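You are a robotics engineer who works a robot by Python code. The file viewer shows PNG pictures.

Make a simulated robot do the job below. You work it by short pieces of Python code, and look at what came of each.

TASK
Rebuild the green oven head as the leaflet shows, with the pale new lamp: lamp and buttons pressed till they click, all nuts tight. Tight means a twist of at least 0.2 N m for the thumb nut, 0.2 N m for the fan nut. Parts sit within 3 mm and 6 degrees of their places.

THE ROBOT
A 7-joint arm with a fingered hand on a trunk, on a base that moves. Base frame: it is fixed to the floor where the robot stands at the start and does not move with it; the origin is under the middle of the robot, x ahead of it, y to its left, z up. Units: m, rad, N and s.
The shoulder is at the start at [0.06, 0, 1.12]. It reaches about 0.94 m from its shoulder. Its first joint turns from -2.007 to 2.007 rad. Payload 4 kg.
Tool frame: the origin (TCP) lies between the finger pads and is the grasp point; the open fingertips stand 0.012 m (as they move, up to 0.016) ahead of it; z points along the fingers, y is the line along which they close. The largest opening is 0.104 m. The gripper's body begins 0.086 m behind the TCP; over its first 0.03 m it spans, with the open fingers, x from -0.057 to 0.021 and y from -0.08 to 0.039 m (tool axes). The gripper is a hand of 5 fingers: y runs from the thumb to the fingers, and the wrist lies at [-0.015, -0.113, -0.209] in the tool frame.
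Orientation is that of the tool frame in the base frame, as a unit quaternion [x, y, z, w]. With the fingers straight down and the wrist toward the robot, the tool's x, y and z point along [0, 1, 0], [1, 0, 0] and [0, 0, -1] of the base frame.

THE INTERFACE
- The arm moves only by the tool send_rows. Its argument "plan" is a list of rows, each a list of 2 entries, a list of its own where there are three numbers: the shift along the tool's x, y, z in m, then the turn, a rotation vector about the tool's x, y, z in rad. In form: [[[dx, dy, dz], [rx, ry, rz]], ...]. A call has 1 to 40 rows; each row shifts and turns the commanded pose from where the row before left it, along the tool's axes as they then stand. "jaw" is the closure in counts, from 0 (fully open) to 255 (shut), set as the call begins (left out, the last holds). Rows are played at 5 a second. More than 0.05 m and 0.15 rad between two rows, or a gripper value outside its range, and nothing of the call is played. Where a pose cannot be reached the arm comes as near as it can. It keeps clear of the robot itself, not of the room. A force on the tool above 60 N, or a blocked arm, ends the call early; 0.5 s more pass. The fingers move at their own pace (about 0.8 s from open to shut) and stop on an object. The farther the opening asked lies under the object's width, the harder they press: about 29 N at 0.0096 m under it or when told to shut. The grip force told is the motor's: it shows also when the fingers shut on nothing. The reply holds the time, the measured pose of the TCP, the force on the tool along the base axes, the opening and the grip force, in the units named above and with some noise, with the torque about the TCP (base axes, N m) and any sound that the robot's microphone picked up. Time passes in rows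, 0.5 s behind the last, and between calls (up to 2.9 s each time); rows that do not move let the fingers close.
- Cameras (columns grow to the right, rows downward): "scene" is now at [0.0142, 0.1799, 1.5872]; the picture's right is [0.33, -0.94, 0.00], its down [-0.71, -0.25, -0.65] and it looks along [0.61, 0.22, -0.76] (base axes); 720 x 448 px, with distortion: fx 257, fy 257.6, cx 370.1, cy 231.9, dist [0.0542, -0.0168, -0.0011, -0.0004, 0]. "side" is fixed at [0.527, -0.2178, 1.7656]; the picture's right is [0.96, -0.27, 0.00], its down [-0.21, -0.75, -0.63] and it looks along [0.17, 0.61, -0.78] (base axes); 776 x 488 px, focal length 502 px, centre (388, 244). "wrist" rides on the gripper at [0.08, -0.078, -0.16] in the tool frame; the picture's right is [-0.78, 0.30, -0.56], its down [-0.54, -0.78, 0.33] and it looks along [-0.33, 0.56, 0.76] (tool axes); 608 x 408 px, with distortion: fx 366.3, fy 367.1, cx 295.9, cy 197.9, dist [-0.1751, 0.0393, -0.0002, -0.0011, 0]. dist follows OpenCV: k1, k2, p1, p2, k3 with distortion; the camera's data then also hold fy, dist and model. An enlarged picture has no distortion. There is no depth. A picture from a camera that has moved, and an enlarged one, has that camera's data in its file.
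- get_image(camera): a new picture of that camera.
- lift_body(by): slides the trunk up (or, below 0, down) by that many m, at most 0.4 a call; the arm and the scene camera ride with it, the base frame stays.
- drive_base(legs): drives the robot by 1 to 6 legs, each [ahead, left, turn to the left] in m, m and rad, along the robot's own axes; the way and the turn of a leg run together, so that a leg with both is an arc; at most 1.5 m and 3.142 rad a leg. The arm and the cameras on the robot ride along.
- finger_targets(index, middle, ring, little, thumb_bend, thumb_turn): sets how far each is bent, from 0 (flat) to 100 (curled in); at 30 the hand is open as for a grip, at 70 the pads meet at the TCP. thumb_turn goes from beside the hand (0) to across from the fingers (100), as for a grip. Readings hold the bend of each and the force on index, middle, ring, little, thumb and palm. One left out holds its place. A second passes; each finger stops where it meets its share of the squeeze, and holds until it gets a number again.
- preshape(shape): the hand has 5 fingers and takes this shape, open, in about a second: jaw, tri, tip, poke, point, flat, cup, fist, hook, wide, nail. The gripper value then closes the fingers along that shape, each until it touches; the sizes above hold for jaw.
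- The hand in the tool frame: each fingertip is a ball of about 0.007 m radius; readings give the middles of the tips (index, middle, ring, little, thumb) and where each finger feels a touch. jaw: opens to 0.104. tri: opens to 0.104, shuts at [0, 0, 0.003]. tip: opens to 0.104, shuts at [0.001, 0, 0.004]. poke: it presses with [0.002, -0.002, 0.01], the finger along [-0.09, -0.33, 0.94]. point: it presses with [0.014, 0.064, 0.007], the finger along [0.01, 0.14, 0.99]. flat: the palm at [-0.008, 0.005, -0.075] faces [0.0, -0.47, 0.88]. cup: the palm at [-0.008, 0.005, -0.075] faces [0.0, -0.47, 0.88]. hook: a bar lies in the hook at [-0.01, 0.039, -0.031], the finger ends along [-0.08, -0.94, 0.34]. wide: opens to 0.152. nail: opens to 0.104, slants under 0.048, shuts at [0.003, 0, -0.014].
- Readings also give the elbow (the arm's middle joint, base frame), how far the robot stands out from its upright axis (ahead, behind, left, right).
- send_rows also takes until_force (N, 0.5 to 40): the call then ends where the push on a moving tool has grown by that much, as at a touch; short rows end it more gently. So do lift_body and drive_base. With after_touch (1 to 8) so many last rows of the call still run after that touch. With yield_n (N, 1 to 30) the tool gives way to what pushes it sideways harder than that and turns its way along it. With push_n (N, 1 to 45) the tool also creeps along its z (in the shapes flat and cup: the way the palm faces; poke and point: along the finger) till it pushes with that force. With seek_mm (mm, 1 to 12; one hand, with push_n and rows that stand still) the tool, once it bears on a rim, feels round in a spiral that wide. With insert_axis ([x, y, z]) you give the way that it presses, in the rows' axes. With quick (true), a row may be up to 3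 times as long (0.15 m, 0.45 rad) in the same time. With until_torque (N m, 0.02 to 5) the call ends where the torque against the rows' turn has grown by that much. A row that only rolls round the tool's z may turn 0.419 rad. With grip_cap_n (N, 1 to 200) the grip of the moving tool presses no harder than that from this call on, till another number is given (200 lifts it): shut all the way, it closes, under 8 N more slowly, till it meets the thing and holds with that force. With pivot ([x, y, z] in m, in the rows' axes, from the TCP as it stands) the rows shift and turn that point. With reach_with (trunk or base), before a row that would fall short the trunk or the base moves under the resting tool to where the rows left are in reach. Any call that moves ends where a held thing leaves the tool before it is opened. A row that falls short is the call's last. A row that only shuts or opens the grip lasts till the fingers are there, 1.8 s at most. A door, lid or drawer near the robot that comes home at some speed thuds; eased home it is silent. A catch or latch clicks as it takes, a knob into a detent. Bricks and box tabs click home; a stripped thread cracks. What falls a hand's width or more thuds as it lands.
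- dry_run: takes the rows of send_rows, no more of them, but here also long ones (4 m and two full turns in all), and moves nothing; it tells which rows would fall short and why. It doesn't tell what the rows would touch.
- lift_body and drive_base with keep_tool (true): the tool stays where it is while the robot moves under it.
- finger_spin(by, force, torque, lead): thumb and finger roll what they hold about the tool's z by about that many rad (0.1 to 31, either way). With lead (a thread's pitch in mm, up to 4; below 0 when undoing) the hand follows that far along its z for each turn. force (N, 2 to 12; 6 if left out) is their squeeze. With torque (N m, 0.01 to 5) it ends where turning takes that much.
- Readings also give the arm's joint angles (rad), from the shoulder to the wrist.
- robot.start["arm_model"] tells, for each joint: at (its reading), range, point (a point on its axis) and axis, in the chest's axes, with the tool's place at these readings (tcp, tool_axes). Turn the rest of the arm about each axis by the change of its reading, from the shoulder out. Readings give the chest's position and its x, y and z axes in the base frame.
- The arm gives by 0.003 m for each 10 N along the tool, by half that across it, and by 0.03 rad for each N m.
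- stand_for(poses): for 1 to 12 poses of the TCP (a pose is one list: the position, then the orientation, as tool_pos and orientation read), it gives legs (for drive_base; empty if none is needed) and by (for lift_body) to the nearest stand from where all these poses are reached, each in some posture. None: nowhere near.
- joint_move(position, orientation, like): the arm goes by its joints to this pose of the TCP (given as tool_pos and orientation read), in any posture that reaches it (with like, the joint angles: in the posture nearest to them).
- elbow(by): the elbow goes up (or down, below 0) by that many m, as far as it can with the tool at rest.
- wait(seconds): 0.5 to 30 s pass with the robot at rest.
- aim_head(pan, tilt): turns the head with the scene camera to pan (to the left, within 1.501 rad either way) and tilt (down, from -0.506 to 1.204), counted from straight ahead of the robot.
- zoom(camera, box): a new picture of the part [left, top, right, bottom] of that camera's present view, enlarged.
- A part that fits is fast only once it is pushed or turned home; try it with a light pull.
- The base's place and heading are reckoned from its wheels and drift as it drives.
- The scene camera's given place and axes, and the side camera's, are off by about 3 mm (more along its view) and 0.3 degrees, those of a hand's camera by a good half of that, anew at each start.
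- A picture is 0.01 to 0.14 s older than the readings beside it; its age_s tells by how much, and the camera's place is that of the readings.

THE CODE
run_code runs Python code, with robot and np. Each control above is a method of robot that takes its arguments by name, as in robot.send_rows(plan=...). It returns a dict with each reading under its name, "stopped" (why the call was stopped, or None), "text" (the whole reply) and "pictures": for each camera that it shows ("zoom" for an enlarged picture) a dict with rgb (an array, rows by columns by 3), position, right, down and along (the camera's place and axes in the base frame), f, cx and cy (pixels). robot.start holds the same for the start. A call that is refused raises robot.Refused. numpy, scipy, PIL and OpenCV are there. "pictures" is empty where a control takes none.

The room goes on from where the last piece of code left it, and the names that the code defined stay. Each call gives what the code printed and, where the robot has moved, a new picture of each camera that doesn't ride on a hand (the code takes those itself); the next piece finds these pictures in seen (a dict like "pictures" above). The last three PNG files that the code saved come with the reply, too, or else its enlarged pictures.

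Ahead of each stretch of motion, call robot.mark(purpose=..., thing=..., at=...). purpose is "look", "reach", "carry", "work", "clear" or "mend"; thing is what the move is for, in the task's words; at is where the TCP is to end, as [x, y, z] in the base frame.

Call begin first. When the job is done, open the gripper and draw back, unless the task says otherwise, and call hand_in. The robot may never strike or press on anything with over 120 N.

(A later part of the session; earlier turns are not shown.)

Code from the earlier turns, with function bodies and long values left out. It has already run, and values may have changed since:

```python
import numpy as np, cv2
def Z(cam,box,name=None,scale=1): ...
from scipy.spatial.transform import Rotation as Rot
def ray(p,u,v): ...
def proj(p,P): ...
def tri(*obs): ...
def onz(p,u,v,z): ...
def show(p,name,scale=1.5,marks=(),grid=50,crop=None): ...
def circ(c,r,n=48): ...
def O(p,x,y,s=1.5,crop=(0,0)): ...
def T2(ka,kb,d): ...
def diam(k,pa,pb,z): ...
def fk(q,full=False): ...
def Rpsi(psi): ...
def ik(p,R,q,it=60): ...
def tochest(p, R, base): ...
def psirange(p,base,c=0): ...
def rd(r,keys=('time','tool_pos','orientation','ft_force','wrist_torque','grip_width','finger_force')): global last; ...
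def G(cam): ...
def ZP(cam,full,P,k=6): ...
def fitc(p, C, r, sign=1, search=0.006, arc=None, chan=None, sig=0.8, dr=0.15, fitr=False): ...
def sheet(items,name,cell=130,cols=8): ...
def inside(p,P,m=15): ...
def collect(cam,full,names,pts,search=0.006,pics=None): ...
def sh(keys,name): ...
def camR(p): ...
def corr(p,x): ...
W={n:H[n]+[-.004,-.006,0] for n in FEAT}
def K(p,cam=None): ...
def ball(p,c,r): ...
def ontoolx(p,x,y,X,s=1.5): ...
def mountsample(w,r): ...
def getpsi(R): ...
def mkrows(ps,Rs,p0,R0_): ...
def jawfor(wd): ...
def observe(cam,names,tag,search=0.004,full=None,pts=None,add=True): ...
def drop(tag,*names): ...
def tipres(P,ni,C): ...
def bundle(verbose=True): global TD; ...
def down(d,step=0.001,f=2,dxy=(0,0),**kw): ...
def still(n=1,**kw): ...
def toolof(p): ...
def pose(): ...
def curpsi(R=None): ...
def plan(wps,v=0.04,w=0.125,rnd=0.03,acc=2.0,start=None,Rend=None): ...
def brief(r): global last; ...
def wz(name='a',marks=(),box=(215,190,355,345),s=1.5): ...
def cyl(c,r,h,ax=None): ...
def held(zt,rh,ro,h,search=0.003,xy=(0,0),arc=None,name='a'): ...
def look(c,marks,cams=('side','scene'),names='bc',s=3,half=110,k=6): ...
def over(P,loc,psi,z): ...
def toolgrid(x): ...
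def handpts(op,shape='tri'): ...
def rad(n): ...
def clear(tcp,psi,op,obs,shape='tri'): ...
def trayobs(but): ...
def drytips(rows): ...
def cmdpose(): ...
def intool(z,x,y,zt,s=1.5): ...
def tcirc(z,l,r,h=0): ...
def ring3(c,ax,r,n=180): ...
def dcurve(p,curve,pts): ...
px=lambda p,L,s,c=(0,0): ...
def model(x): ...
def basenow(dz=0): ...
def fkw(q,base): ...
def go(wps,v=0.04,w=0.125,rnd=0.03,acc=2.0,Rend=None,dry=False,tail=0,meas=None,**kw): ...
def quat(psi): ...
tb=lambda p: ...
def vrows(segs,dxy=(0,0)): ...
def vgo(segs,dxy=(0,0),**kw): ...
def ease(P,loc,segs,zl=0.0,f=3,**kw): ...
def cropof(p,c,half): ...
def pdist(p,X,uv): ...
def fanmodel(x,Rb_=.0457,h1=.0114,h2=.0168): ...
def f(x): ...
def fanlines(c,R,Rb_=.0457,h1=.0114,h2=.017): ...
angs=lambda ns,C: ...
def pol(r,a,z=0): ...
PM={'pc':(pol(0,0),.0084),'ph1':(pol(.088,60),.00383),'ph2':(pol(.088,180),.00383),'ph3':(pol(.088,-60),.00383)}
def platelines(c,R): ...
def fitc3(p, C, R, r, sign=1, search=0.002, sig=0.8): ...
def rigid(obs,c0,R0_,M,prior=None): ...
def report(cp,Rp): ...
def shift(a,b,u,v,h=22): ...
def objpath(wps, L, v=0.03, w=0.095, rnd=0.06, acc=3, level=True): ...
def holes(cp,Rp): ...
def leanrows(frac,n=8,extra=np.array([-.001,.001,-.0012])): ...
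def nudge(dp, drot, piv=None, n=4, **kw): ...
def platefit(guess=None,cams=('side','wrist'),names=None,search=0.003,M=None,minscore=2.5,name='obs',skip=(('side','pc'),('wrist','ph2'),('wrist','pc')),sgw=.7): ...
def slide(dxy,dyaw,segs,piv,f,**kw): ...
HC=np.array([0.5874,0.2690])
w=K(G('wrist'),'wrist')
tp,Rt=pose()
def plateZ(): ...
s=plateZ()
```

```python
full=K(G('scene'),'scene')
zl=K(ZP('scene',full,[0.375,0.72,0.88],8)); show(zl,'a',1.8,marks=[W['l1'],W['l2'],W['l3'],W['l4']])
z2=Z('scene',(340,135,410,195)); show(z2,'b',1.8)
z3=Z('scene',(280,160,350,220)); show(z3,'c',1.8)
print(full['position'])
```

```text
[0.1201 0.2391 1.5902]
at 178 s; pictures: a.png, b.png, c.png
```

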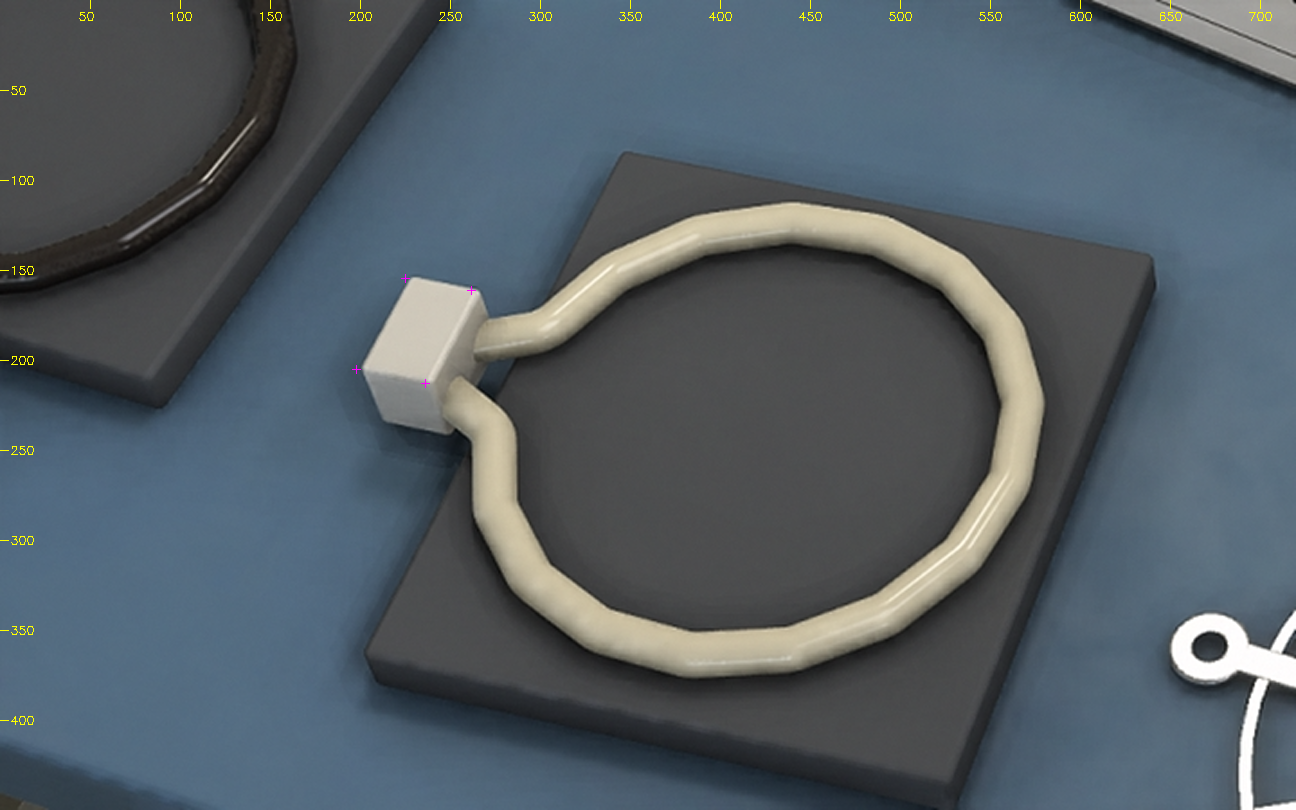

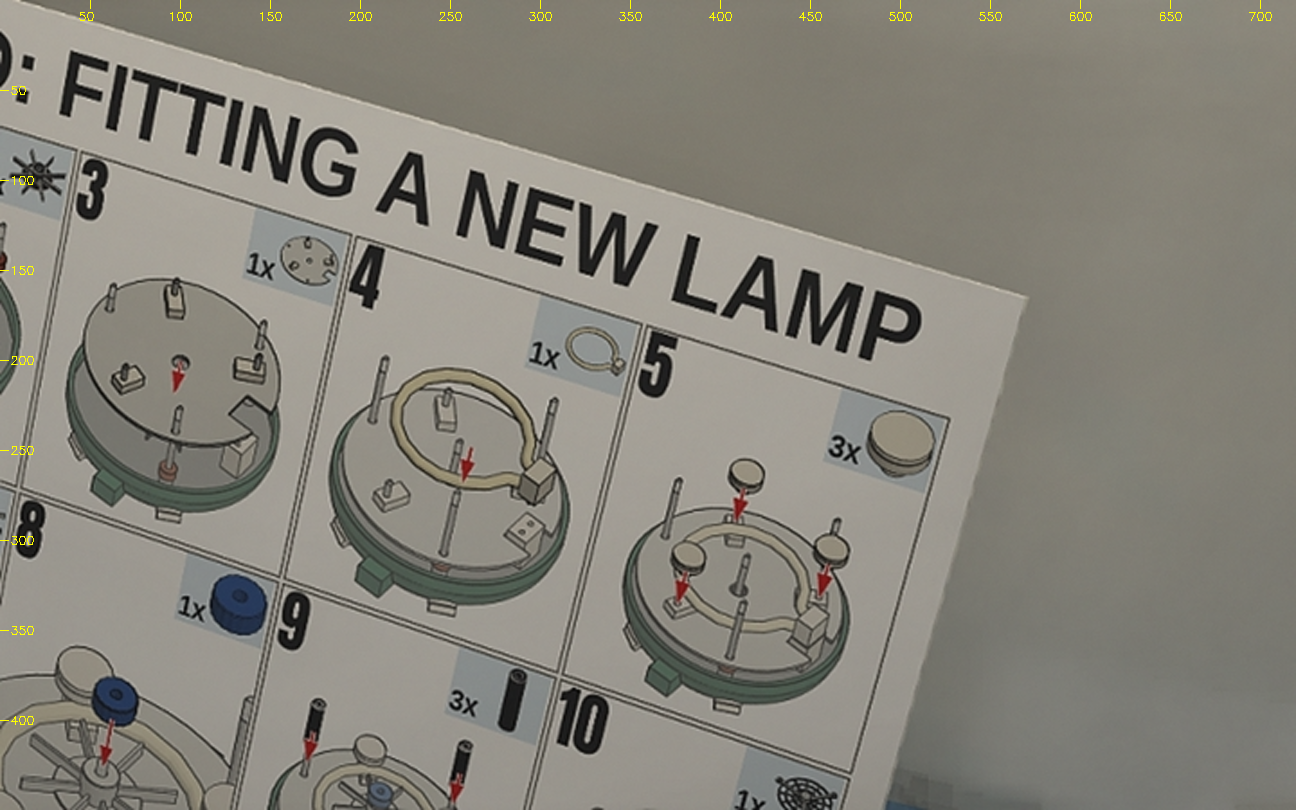

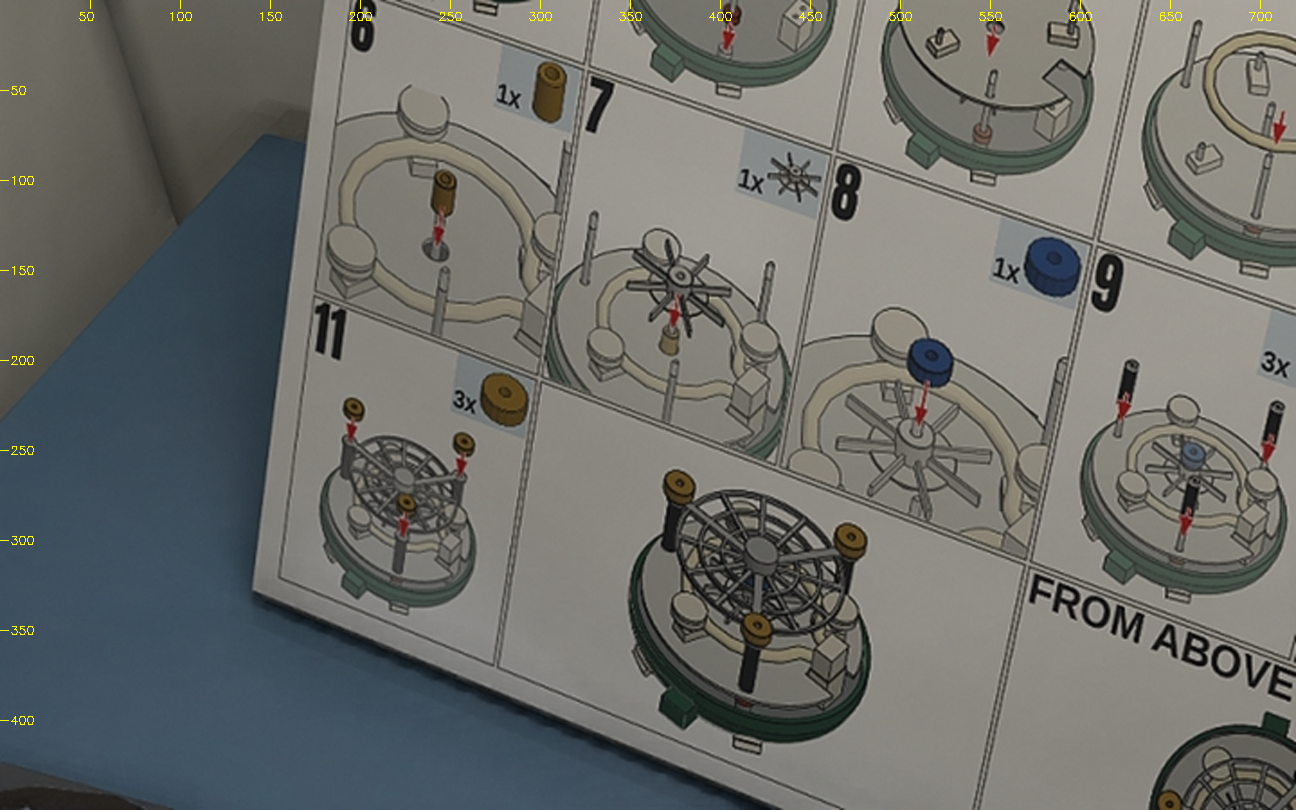

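```python
robot.mark(purpose='clear',thing='reflector plate',at=[0.616,0.327,1.05])
r=still(1,jaw=jawfor(0.034))
print(r['fingertips'])
s=plateZ()
w=K(G('wrist'),'wrist'); show(w,'b',2)
PL=np.mean([W[k] for k in('l1','l2','l3','l4')],0); print(PL)
tp,Rt=pose()
go([[tp[0],tp[1],1.055,-121.5],[PL[0]+0.005,PL[1]-0.02,1.03,112],[PL[0],PL[1],0.96,117]],v=0.04,w=0.143,rnd=0.035,dry=True)
```

```text
t=179.2 p=[0.6168 0.3276 0.9327] psi=-121.4 tilt=[-0.065  0.004] F=[0.0, 0.1, -0.1] T=[0.01, 0.0, -0.01] w=0.0343 gf=0.1 ff=[0.0, 0.1, 0.0, 0.1, 0.0, 0.0]
   ! ['mean force: [-0.03, 0.11, 0.24]']
[[0.0026, 0.0237, -0.014], [-0.0085, -0.0032, -0.0488], [-0.0254, -0.0063, -0.0568], [-0.0369, -0.0076, -0.0622], [0.002, -0.0254, -0.0144]]
[0.3502 0.7682 0.8928]
35 every row is in reach
fingertips at the last pose, as now bent (base frame): [[0.338, 0.789, 0.974], [0.359, 0.768, 1.008], [0.376, 0.773, 1.017], [0.387, 0.778, 1.022], [0.36, 0.745, 0.975]]
at 179 s; pictures: scene, side, a.png, b.png
```

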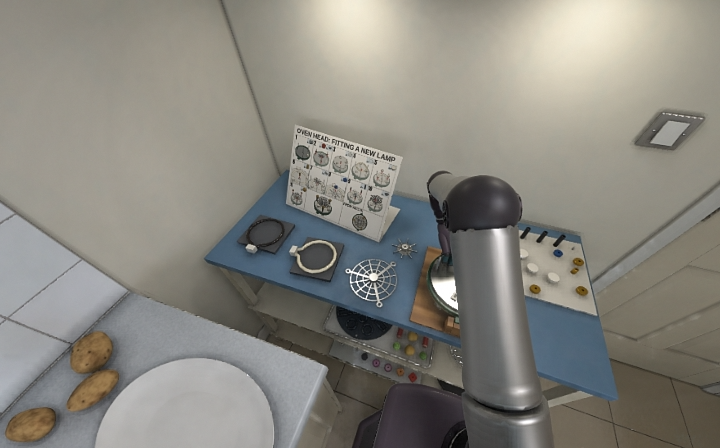

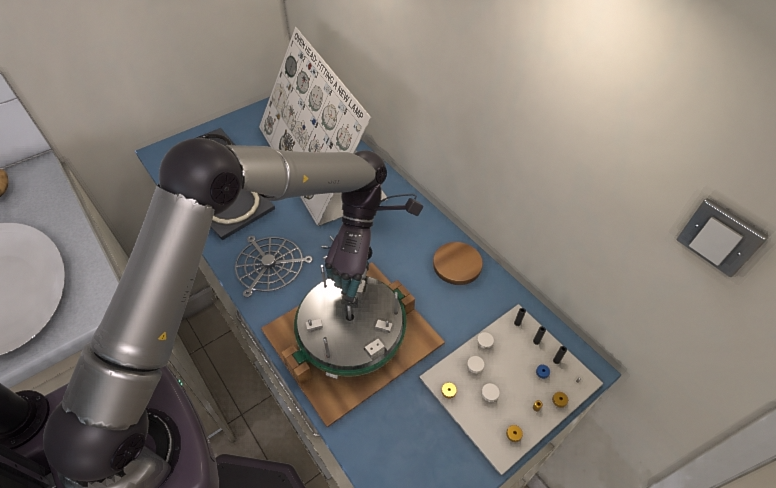

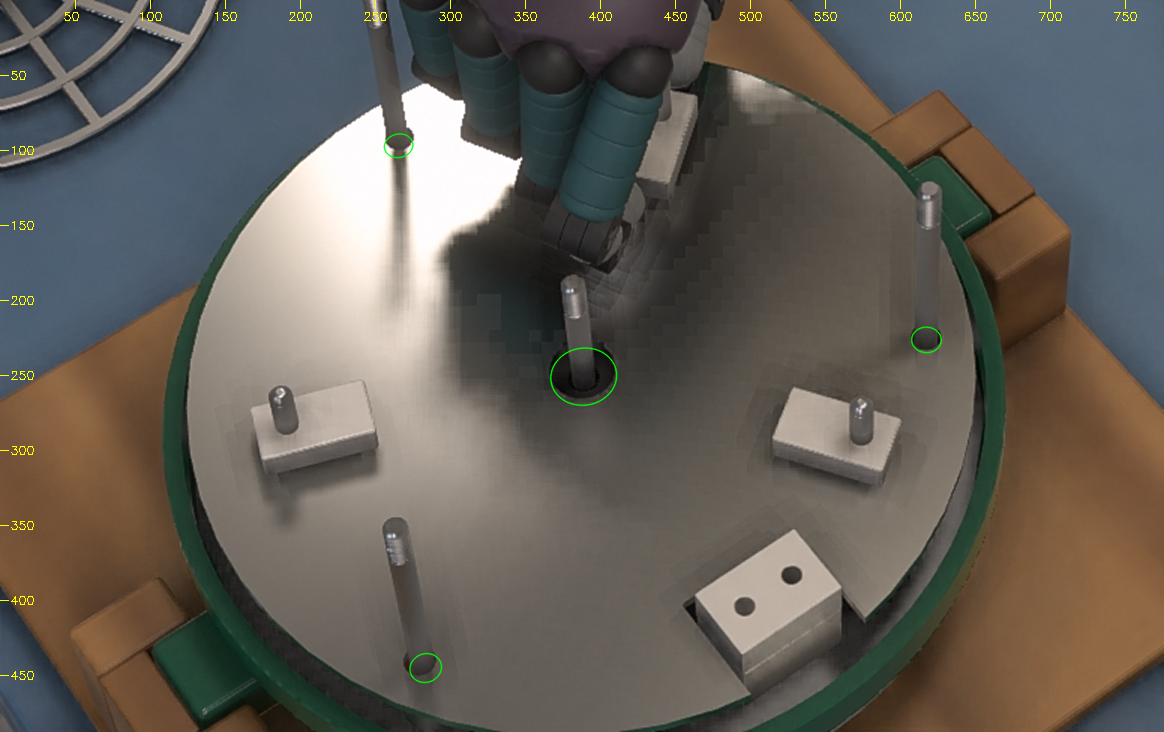

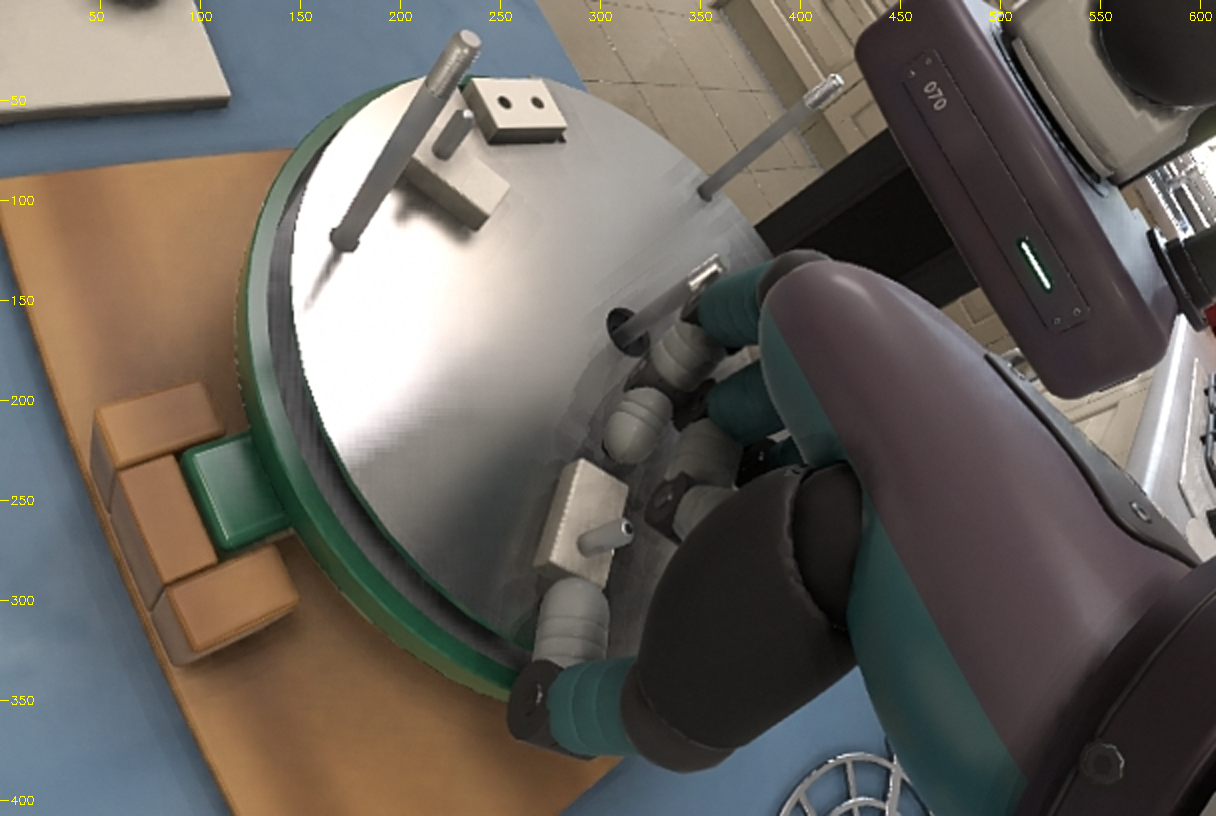

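```python
r=vgo([(-0.01,0.005),(-0.06,0.015)],dxy=(0.002,-0.0012))
if not r['stopped']:
    robot.mark(purpose='reach',thing='pale new lamp',at=[float(PL[0]),float(PL[1]),0.95])
    tp,Rt=pose()
    go([[tp[0],tp[1],1.06,-121.5],[PL[0]+0.005,PL[1]-0.02,1.03,112],[PL[0],PL[1],0.95,117]],v=0.04,w=0.143,rnd=0.035)
    r=brief(robot.preshape(shape='tri')); print(r['fingertips'])
    w=K(G('wrist'),'wrist'); show(w,'b',2,marks=[W[k] for k in('l1','l2','l3','l4')])
    s=plateZ()
```

```text
t=180.9 p=[0.6194 0.3255 1.0035] psi=-121.4 tilt=[-0.064  0.003] F=[0.4, -0.2, 0.2] T=[-0.01, 0.01, -0.02] w=0.0339 gf=0.0 ff=[0.0, 0.1, 0.0, 0.0, 0.0, 0.0]
t=188.4 p=[0.3496 0.7687 0.9499] psi=117.2 tilt=[0.001 0.002] F=[-0.4, 0.2, -0.2] T=[0.03, -0.01, 0.01] w=0.0339 gf=0.0 ff=[0.0, 0.0, 0.0, 0.0, 0.1, 0.0]
   q [-0.478, 1.251, 1.065, 0.969, -0.688, 0.784, -0.545]
t=189.3 p=[0.3504 0.769  0.9497] psi=117.2 tilt=[0.001 0.002] F=[-0.8, 0.7, 0.3] T=[0.02, 0.01, 0.02] w=0.0937 gf=0.1 ff=[0.1, 0.0, 0.1, 0.1, 0.1, 0.2]
[[0.0071, 0.0561, 0.0027], [-0.0096, 0.0551, 0.0041], [-0.0251, -0.0071, -0.0551], [-0.0369, -0.0076, -0.0622], [0.0015, -0.0581, 0.0019]]
at 190 s; pictures: scene, side, b.png, a.png
```

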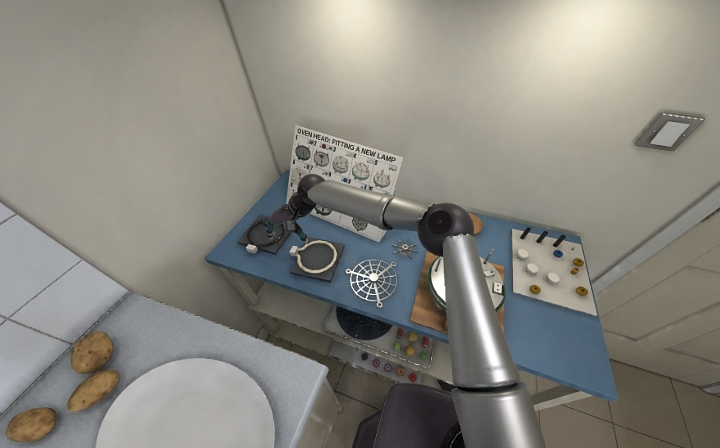

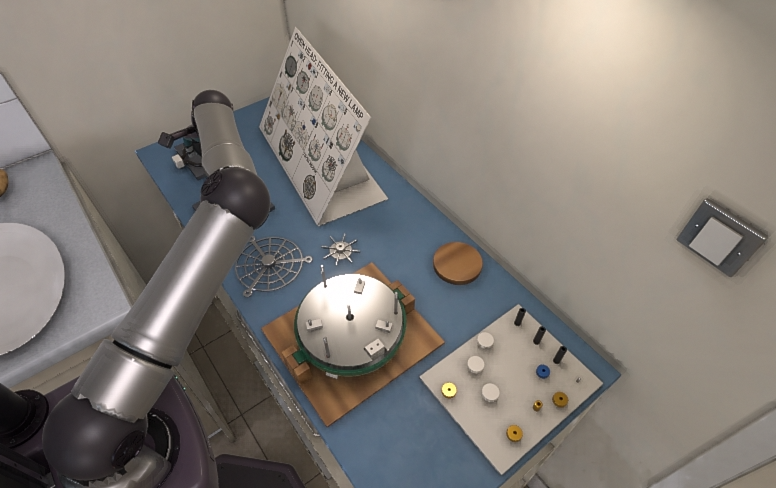

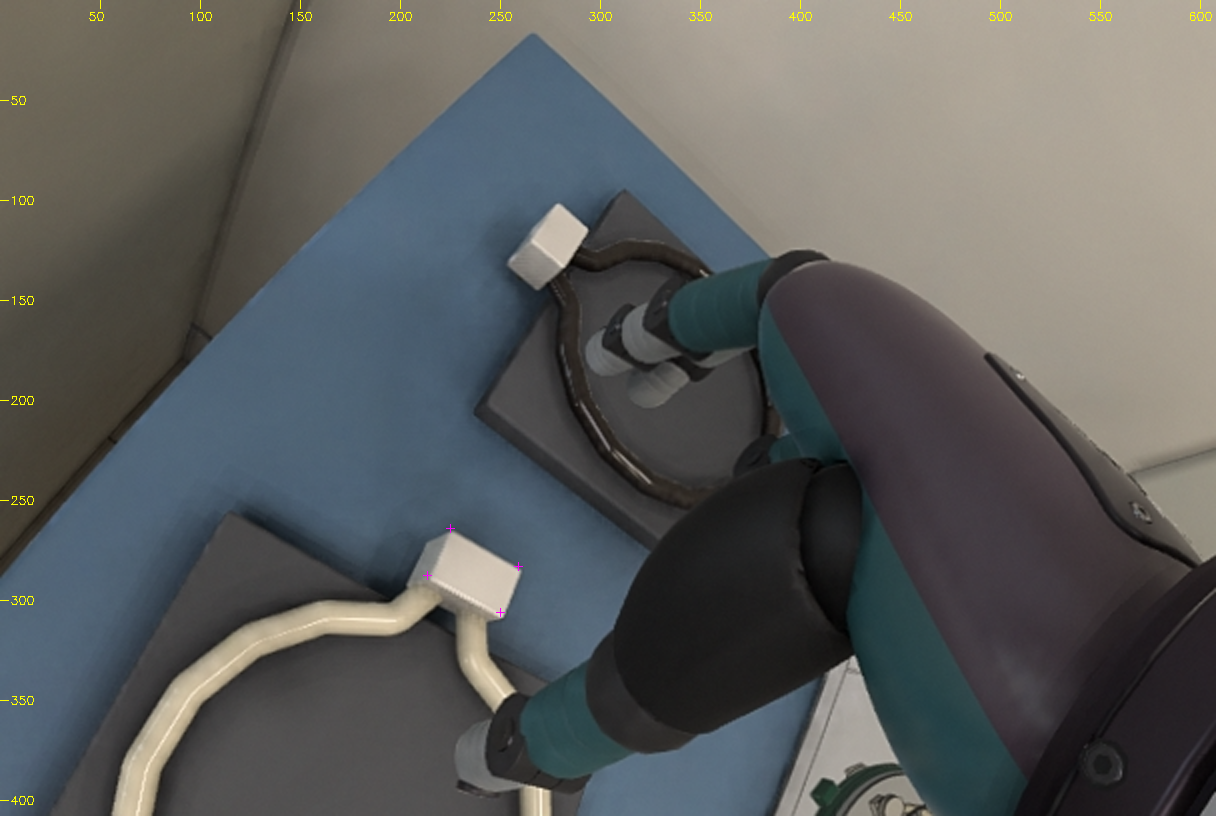

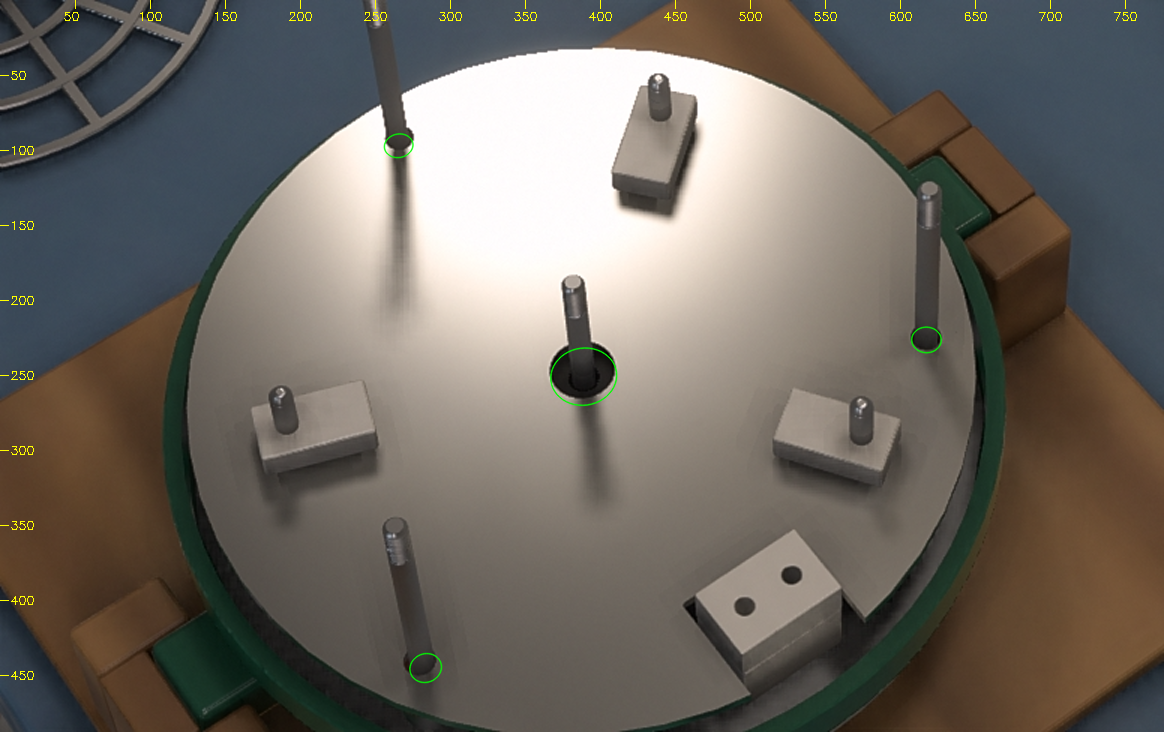

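```python
wl=K(ZP('wrist',w,PL-[0,0,0.008],5)); show(wl,'a',2)
full=K(G('scene'),'scene')
sl=K(ZP('scene',full,PL-[0,0,0.008],16)); show(sl,'b',1.6)
print(pose()[0],last['elbow'])
```

```text
[0.3499 0.7698 0.9512] [0.447, 0.3342, 1.2299]
at 194 s; pictures: a.png, b.png
```

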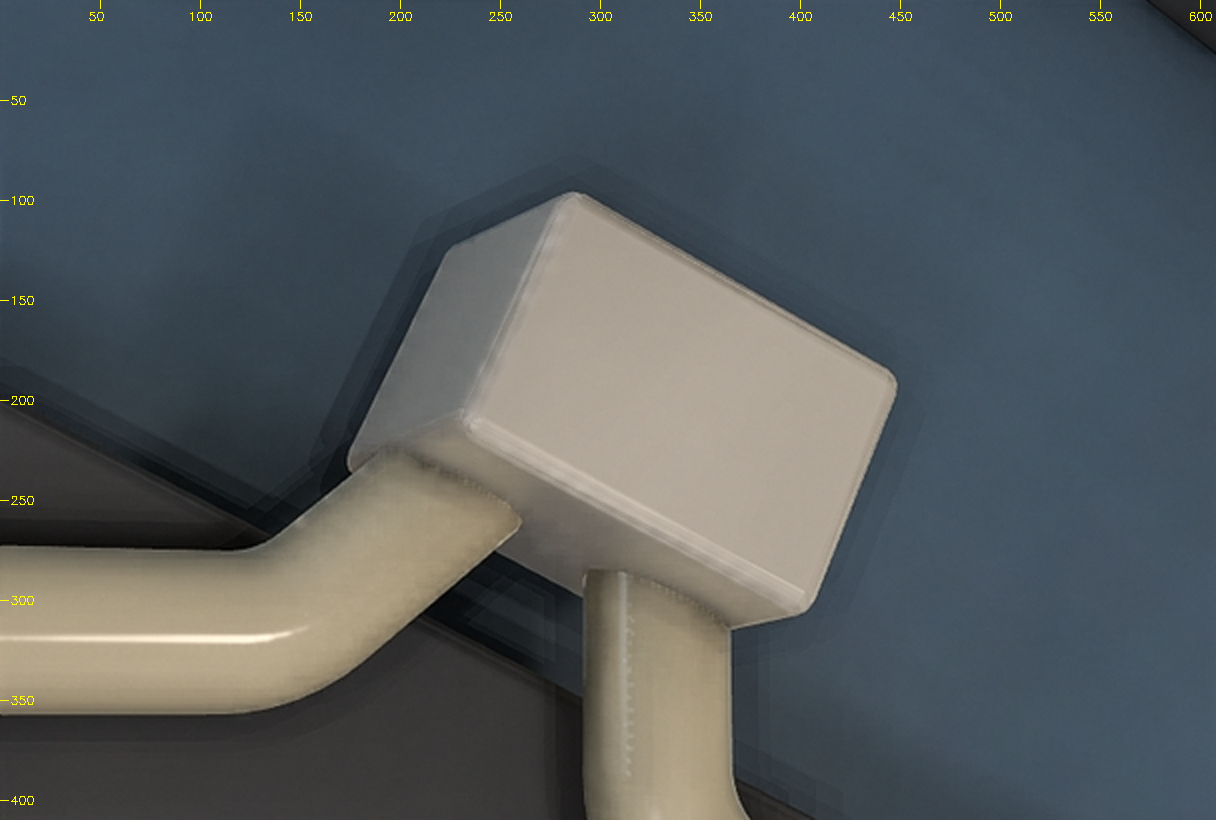

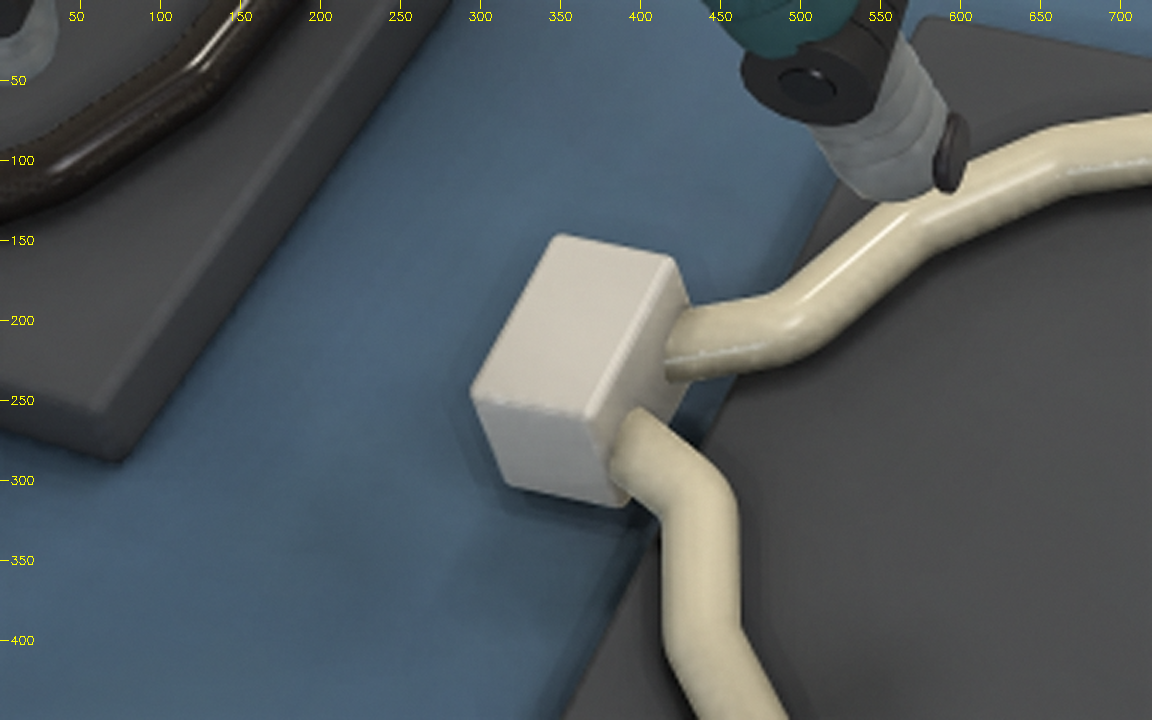

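```python
cw={'l4':(570,188),'l1':(901,375),'l2':(810,611),'l3':(466,420),'l4b':(449,247),'l3b':(344,467)}
cs={'l1':(556,231),'l2':(672,255),'l3':(590,419),'l4':(467,392),'l4b':(506,485),'l3b':(624,508)}
for k in cw:
    X,e=tri(O(wl,*cw[k],2),O(sl,*cs[k],1.6)); print(k,X.round(4),np.round(np.array(e)*1000,2))
from scipy.optimize import least_squares
def boxpts(c,yaw,a,b,h,tilt=(0,0)):
    R=Rot.from_euler('z',yaw,degrees=True).as_matrix()@Rot.from_rotvec([tilt[0],tilt[1],0]).as_matrix()
    # local x: radial outward, y: tangential (left)
    L={'l1':(b/2,-a/2,0),'l2':(-b/2,-a/2,0),'l3':(-b/2,a/2,0),'l4':(b/2,a/2,0)}
    L.update({k+'b':(v[0],v[1],-h) for k,v in list(L.items())})
    return {k:np.array(c)+R@np.array(v) for k,v in L.items()}
def boxlines(B):
    return [np.array([B[k] for k in('l1','l2','l3','l4','l1')]),np.array([B[k+'b'] for k in('l1','l2','l3','l4','l1')])]+[np.array([B[k],B[k+'b']]) for k in('l1','l2','l3','l4')]
def res(x):
    B=boxpts(x[:3],x[3],*x[4:7]); e=[]
    for k in cw: e+=list(proj(wl,B[k])-np.array(O(wl,*cw[k],2)[1:]))
    for k in cs: e+=list(proj(sl,B[k])+x[7:9]-np.array(O(sl,*cs[k],1.6)[1:]))
    return np.r_[e,x[7:9]/3]
sol=least_squares(res,[*PL,117,.027,.017,.022,0,0],x_scale=[.001]*3+[1]+[.001]*3+[1,1]); print(sol.x.round(4),sol.fun.round(1))
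B=boxpts(sol.x[:3],sol.x[3],*sol.x[4:7]); show(wl,'a',2,marks=boxlines(B)); show(sl,'b',1.6,marks=boxlines(B))
PLG=sol.x.copy()
```

```text
l4 [0.336  0.7708 0.8903] [0. 0.]
l1 [0.3611 0.7841 0.8891] [0.1 0.1]
l2 [0.3686 0.768  0.8901] [0.26 0.26]
l3 [0.3443 0.7565 0.8883] [0.08 0.08]
l4b [0.3362 0.7706 0.869 ] [0.03 0.03]
l3b [0.3439 0.7551 0.8696] [0.04 0.04]
[  0.3521   0.7687   0.8919 116.9297   0.0275   0.0172   0.0214   0.4161   2.5932] [ 0.6  0.6 -0.1  0.7  0.2 -1.3 -1.5  1.3  0.5 -0.6  0.1 -0.8 -0.7  0.1  1.  -0.3 -0.6 -1.5  0.7  0.1 -0.5  0.3 -0.   1.1  0.1  0.9]
at 194 s; pictures: a.png, b.png
```

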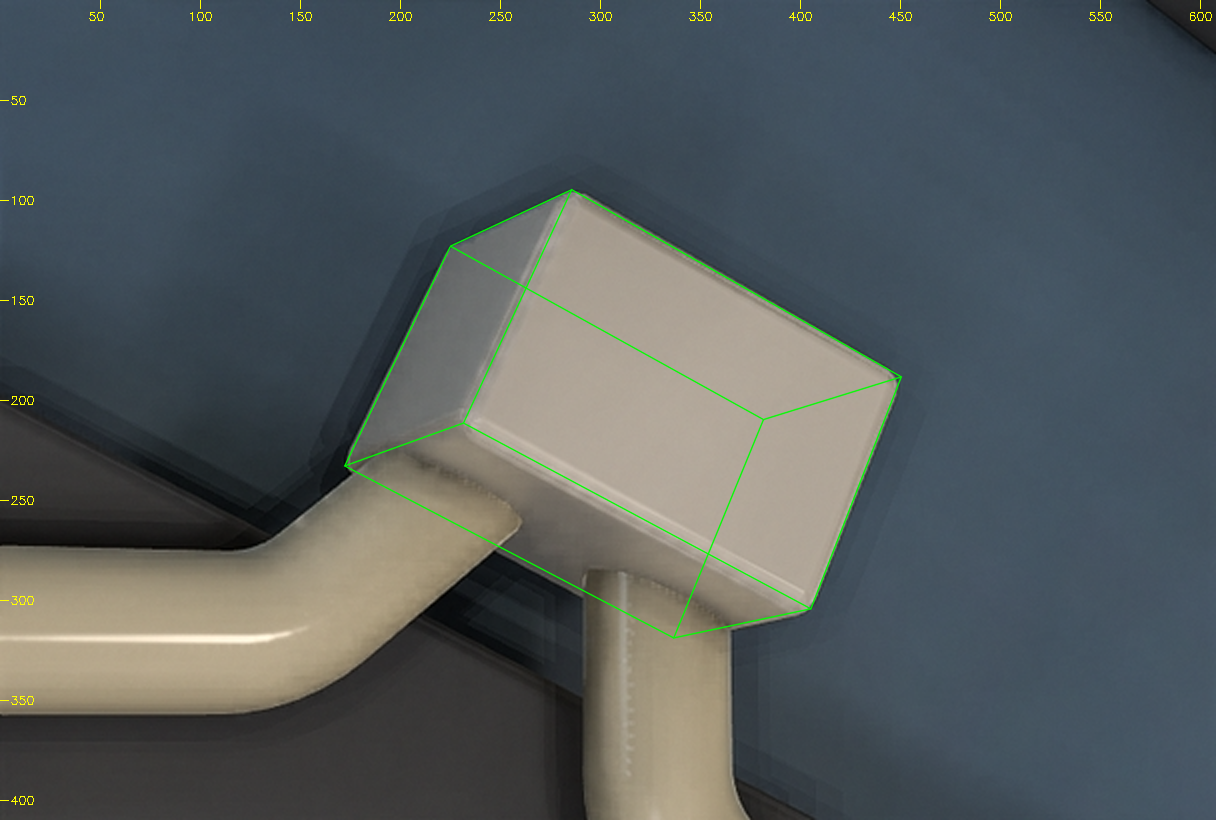

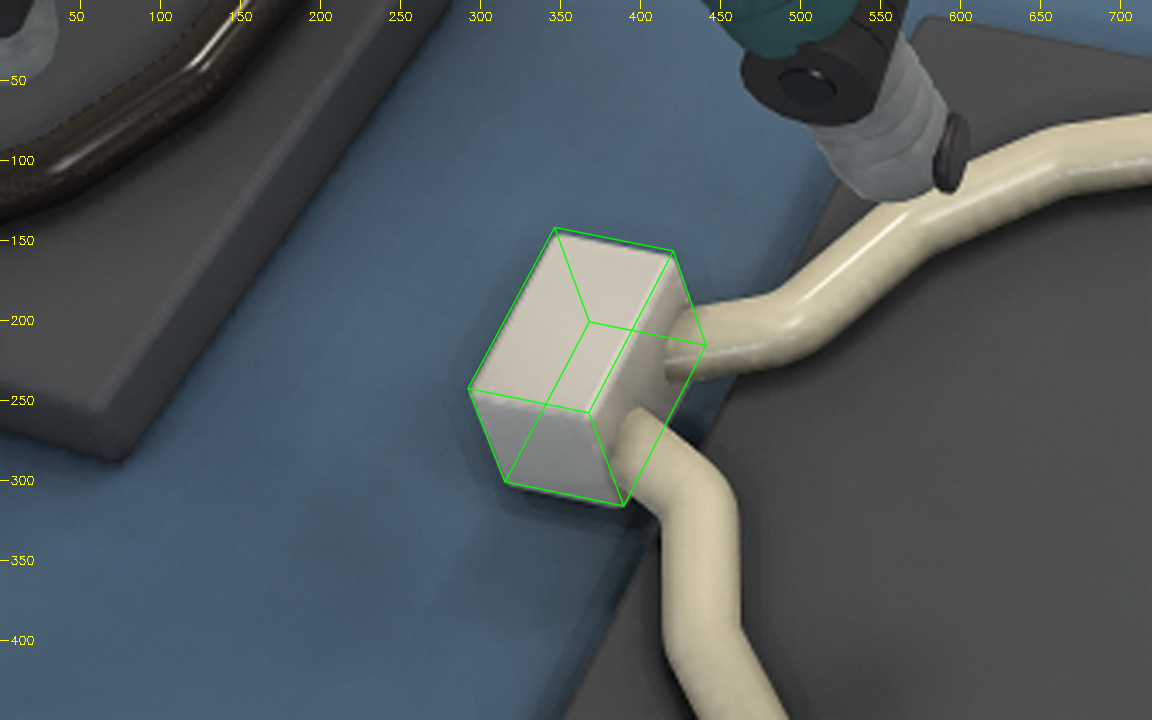

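```python
PLc=np.array([0.3523,0.7692,0.891])
robot.mark(purpose='reach',thing='pale new lamp',at=[0.3523,0.7692,0.893])
r=go([[PLc[0],PLc[1],0.925,117],[PLc[0],PLc[1],0.8935,117]],v=0.01,rnd=0.015,meas=True,jaw=jawfor(0.034),until_force=3)
print(r['fingertips']); print(pose()[0])
B=boxpts(PLc,117,.028,.018,.022)
z=wz('a',marks=boxlines(B),box=(205,180,365,345),s=2)
full=K(G('scene'),'scene'); sl=K(ZP('scene',full,PLc,16)); tp,Rt=pose()
show(sl,'b',1.6,marks=boxlines(B)+[ball(sl,tp+Rt@np.array(t),.0065) for t in last['fingertips']])
```

```text
t=197.7 p=[0.353  0.7678 0.8925] psi=117.2 tilt=[0.001 0.002] F=[-0.2, 0.9, 0.0] T=[-0.01, -0.01, 0.0] w=0.0325 gf=0.0 ff=[0.0, 0.0, 0.0, 0.1, 0.0, 0.1]
   q [-0.482, 1.332, 1.026, 0.974, -0.698, 0.703, -0.576]
[[0.0096, 0.0238, 0.0044], [-0.0093, 0.024, 0.0041], [-0.0251, -0.0071, -0.0551], [-0.0359, -0.0076, -0.0623], [0.0003, -0.0237, 0.0025]]
[0.3539 0.7683 0.8954]
at 198 s; pictures: scene, side, a.png, b.png
```

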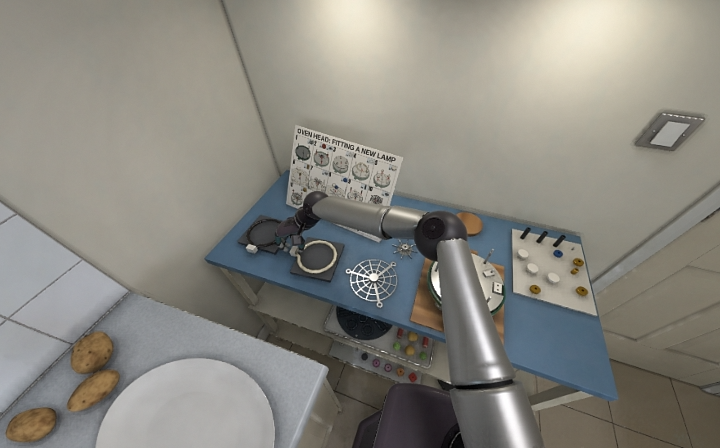

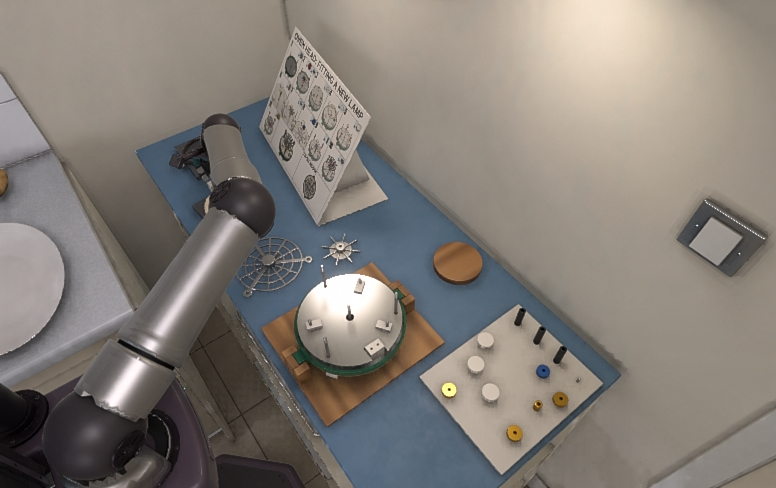

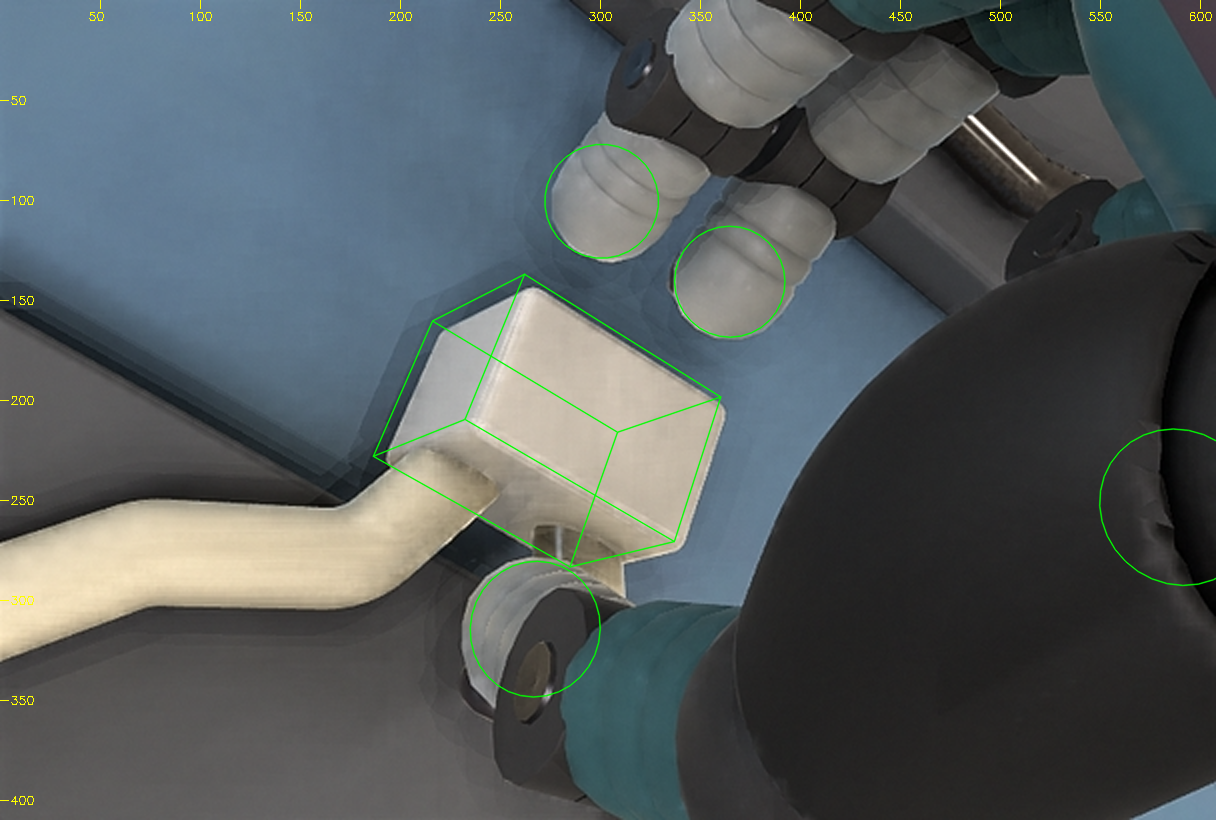

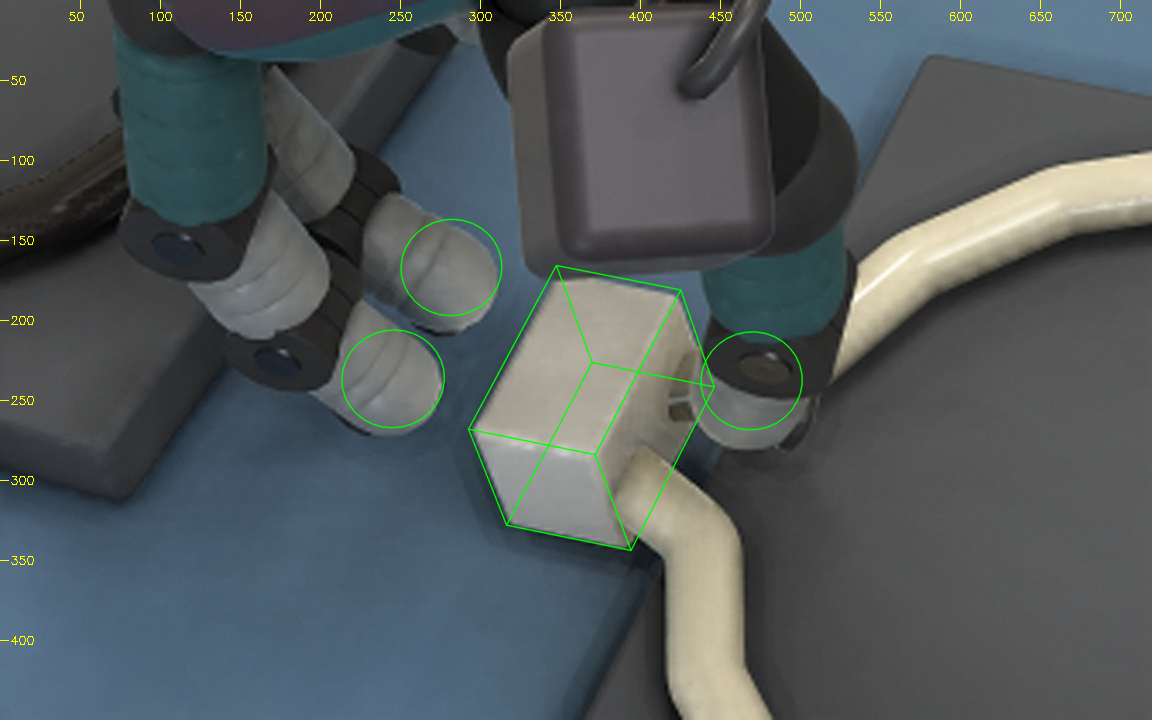

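```python
def toolpic(z):
    tp,Rt=toolof(z); q=dict(z); q['position']=Rt.T@(np.array(z['position'])-tp)
    for k in('right','down','along'): q[k]=Rt.T@np.array(z[k])
    return q
def plugtool(z,cw,s,zt=None,dims=(.028,.018,.022),x0=None,tiltw=1/0.02):
    # plug pose in the tool frame; local frame: x radial out, y tangential, z up
    q=toolpic(z); R0_=np.array([[0,1,0],[1,0,0],[0,0,-1.]]).T
    def pts(x):
        R=Rot.from_rotvec(x[3:6]).as_matrix()@R0_; B=boxpts([0,0,0],0,*dims); return {k:x[:3]+R@v for k,v in B.items()},R
    def res(x):
        B,_=pts(x); e=[]
        for k in cw: e+=list(proj(q,B[k])-np.array(O(z,*cw[k],s)[1:]))
        return np.r_[e,x[3:5]*tiltw,0 if zt is None else (x[2]-zt)/0.0005]
    sol=least_squares(res,np.zeros(6) if x0 is None else x0,x_scale=[.001]*3+[.01]*3); print('plug in tool',(sol.x[:3]*1000).round(2),'rot deg',np.degrees(sol.x[3:]).round(2),'res',sol.fun.round(1))
    return sol.x[:3],pts(sol.x)[1]
cw={'l4':(532,285),'l1':(727,405),'l2':(683,551),'l3':(470,423),'l4b':(440,331),'l3b':(385,460)}
for dims in [(.028,.018,.022),(.0275,.0172,.0214),(.027,.017,.021)]:
    plugtool(z,cw,2,dims=dims,tiltw=500)
plugtool(z,cw,2,zt=0.0035,dims=(.0275,.0172,.0214),tiltw=500)
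print([pose()[0].round(4) for i in range(4)],cmdpose()[0])
```

```text
plug in tool [-0.84  1.78  5.7 ] rot deg [ 0.01 -0.05  0.65] res [ 0.7 -1.1 -0.2  0.5 -1.5 -0.9  1.9  1.6  0.5 -1.3 -1.6  1.1  0.1 -0.4  0. ]
plug in tool [ 1.19 -0.25  1.48] rot deg [-0.01 -0.04  0.51] res [ 0.1 -0.6  0.1  1.3 -0.6 -1.4  1.9  0.9 -0.1 -0.8 -1.5  0.4 -0.1 -0.4  0. ]
plug in tool [ 2.48 -1.52 -1.14] rot deg [-0.   -0.04  0.53] res [ 0.2 -0.7  0.   1.1 -0.8 -1.2  1.9  1.1  0.1 -1.  -1.5  0.6 -0.  -0.4  0. ]
plug in tool [0.51 0.45 3.03] rot deg [-0.01 -0.04  0.51] res [ 0.1  0.1 -0.8  1.4 -1.3 -2.   2.2  0.9  0.3 -0.4 -0.8  0.2 -0.1 -0.4 -0.9]
[array([0.3539, 0.7683, 0.8954]), array([0.3539, 0.7683, 0.8954]), array([0.3539, 0.7683, 0.8954]), array([0.3539, 0.7683, 0.8954])] [0.3529 0.7677 0.8929]
at 198 s; pictures: scene, side
```

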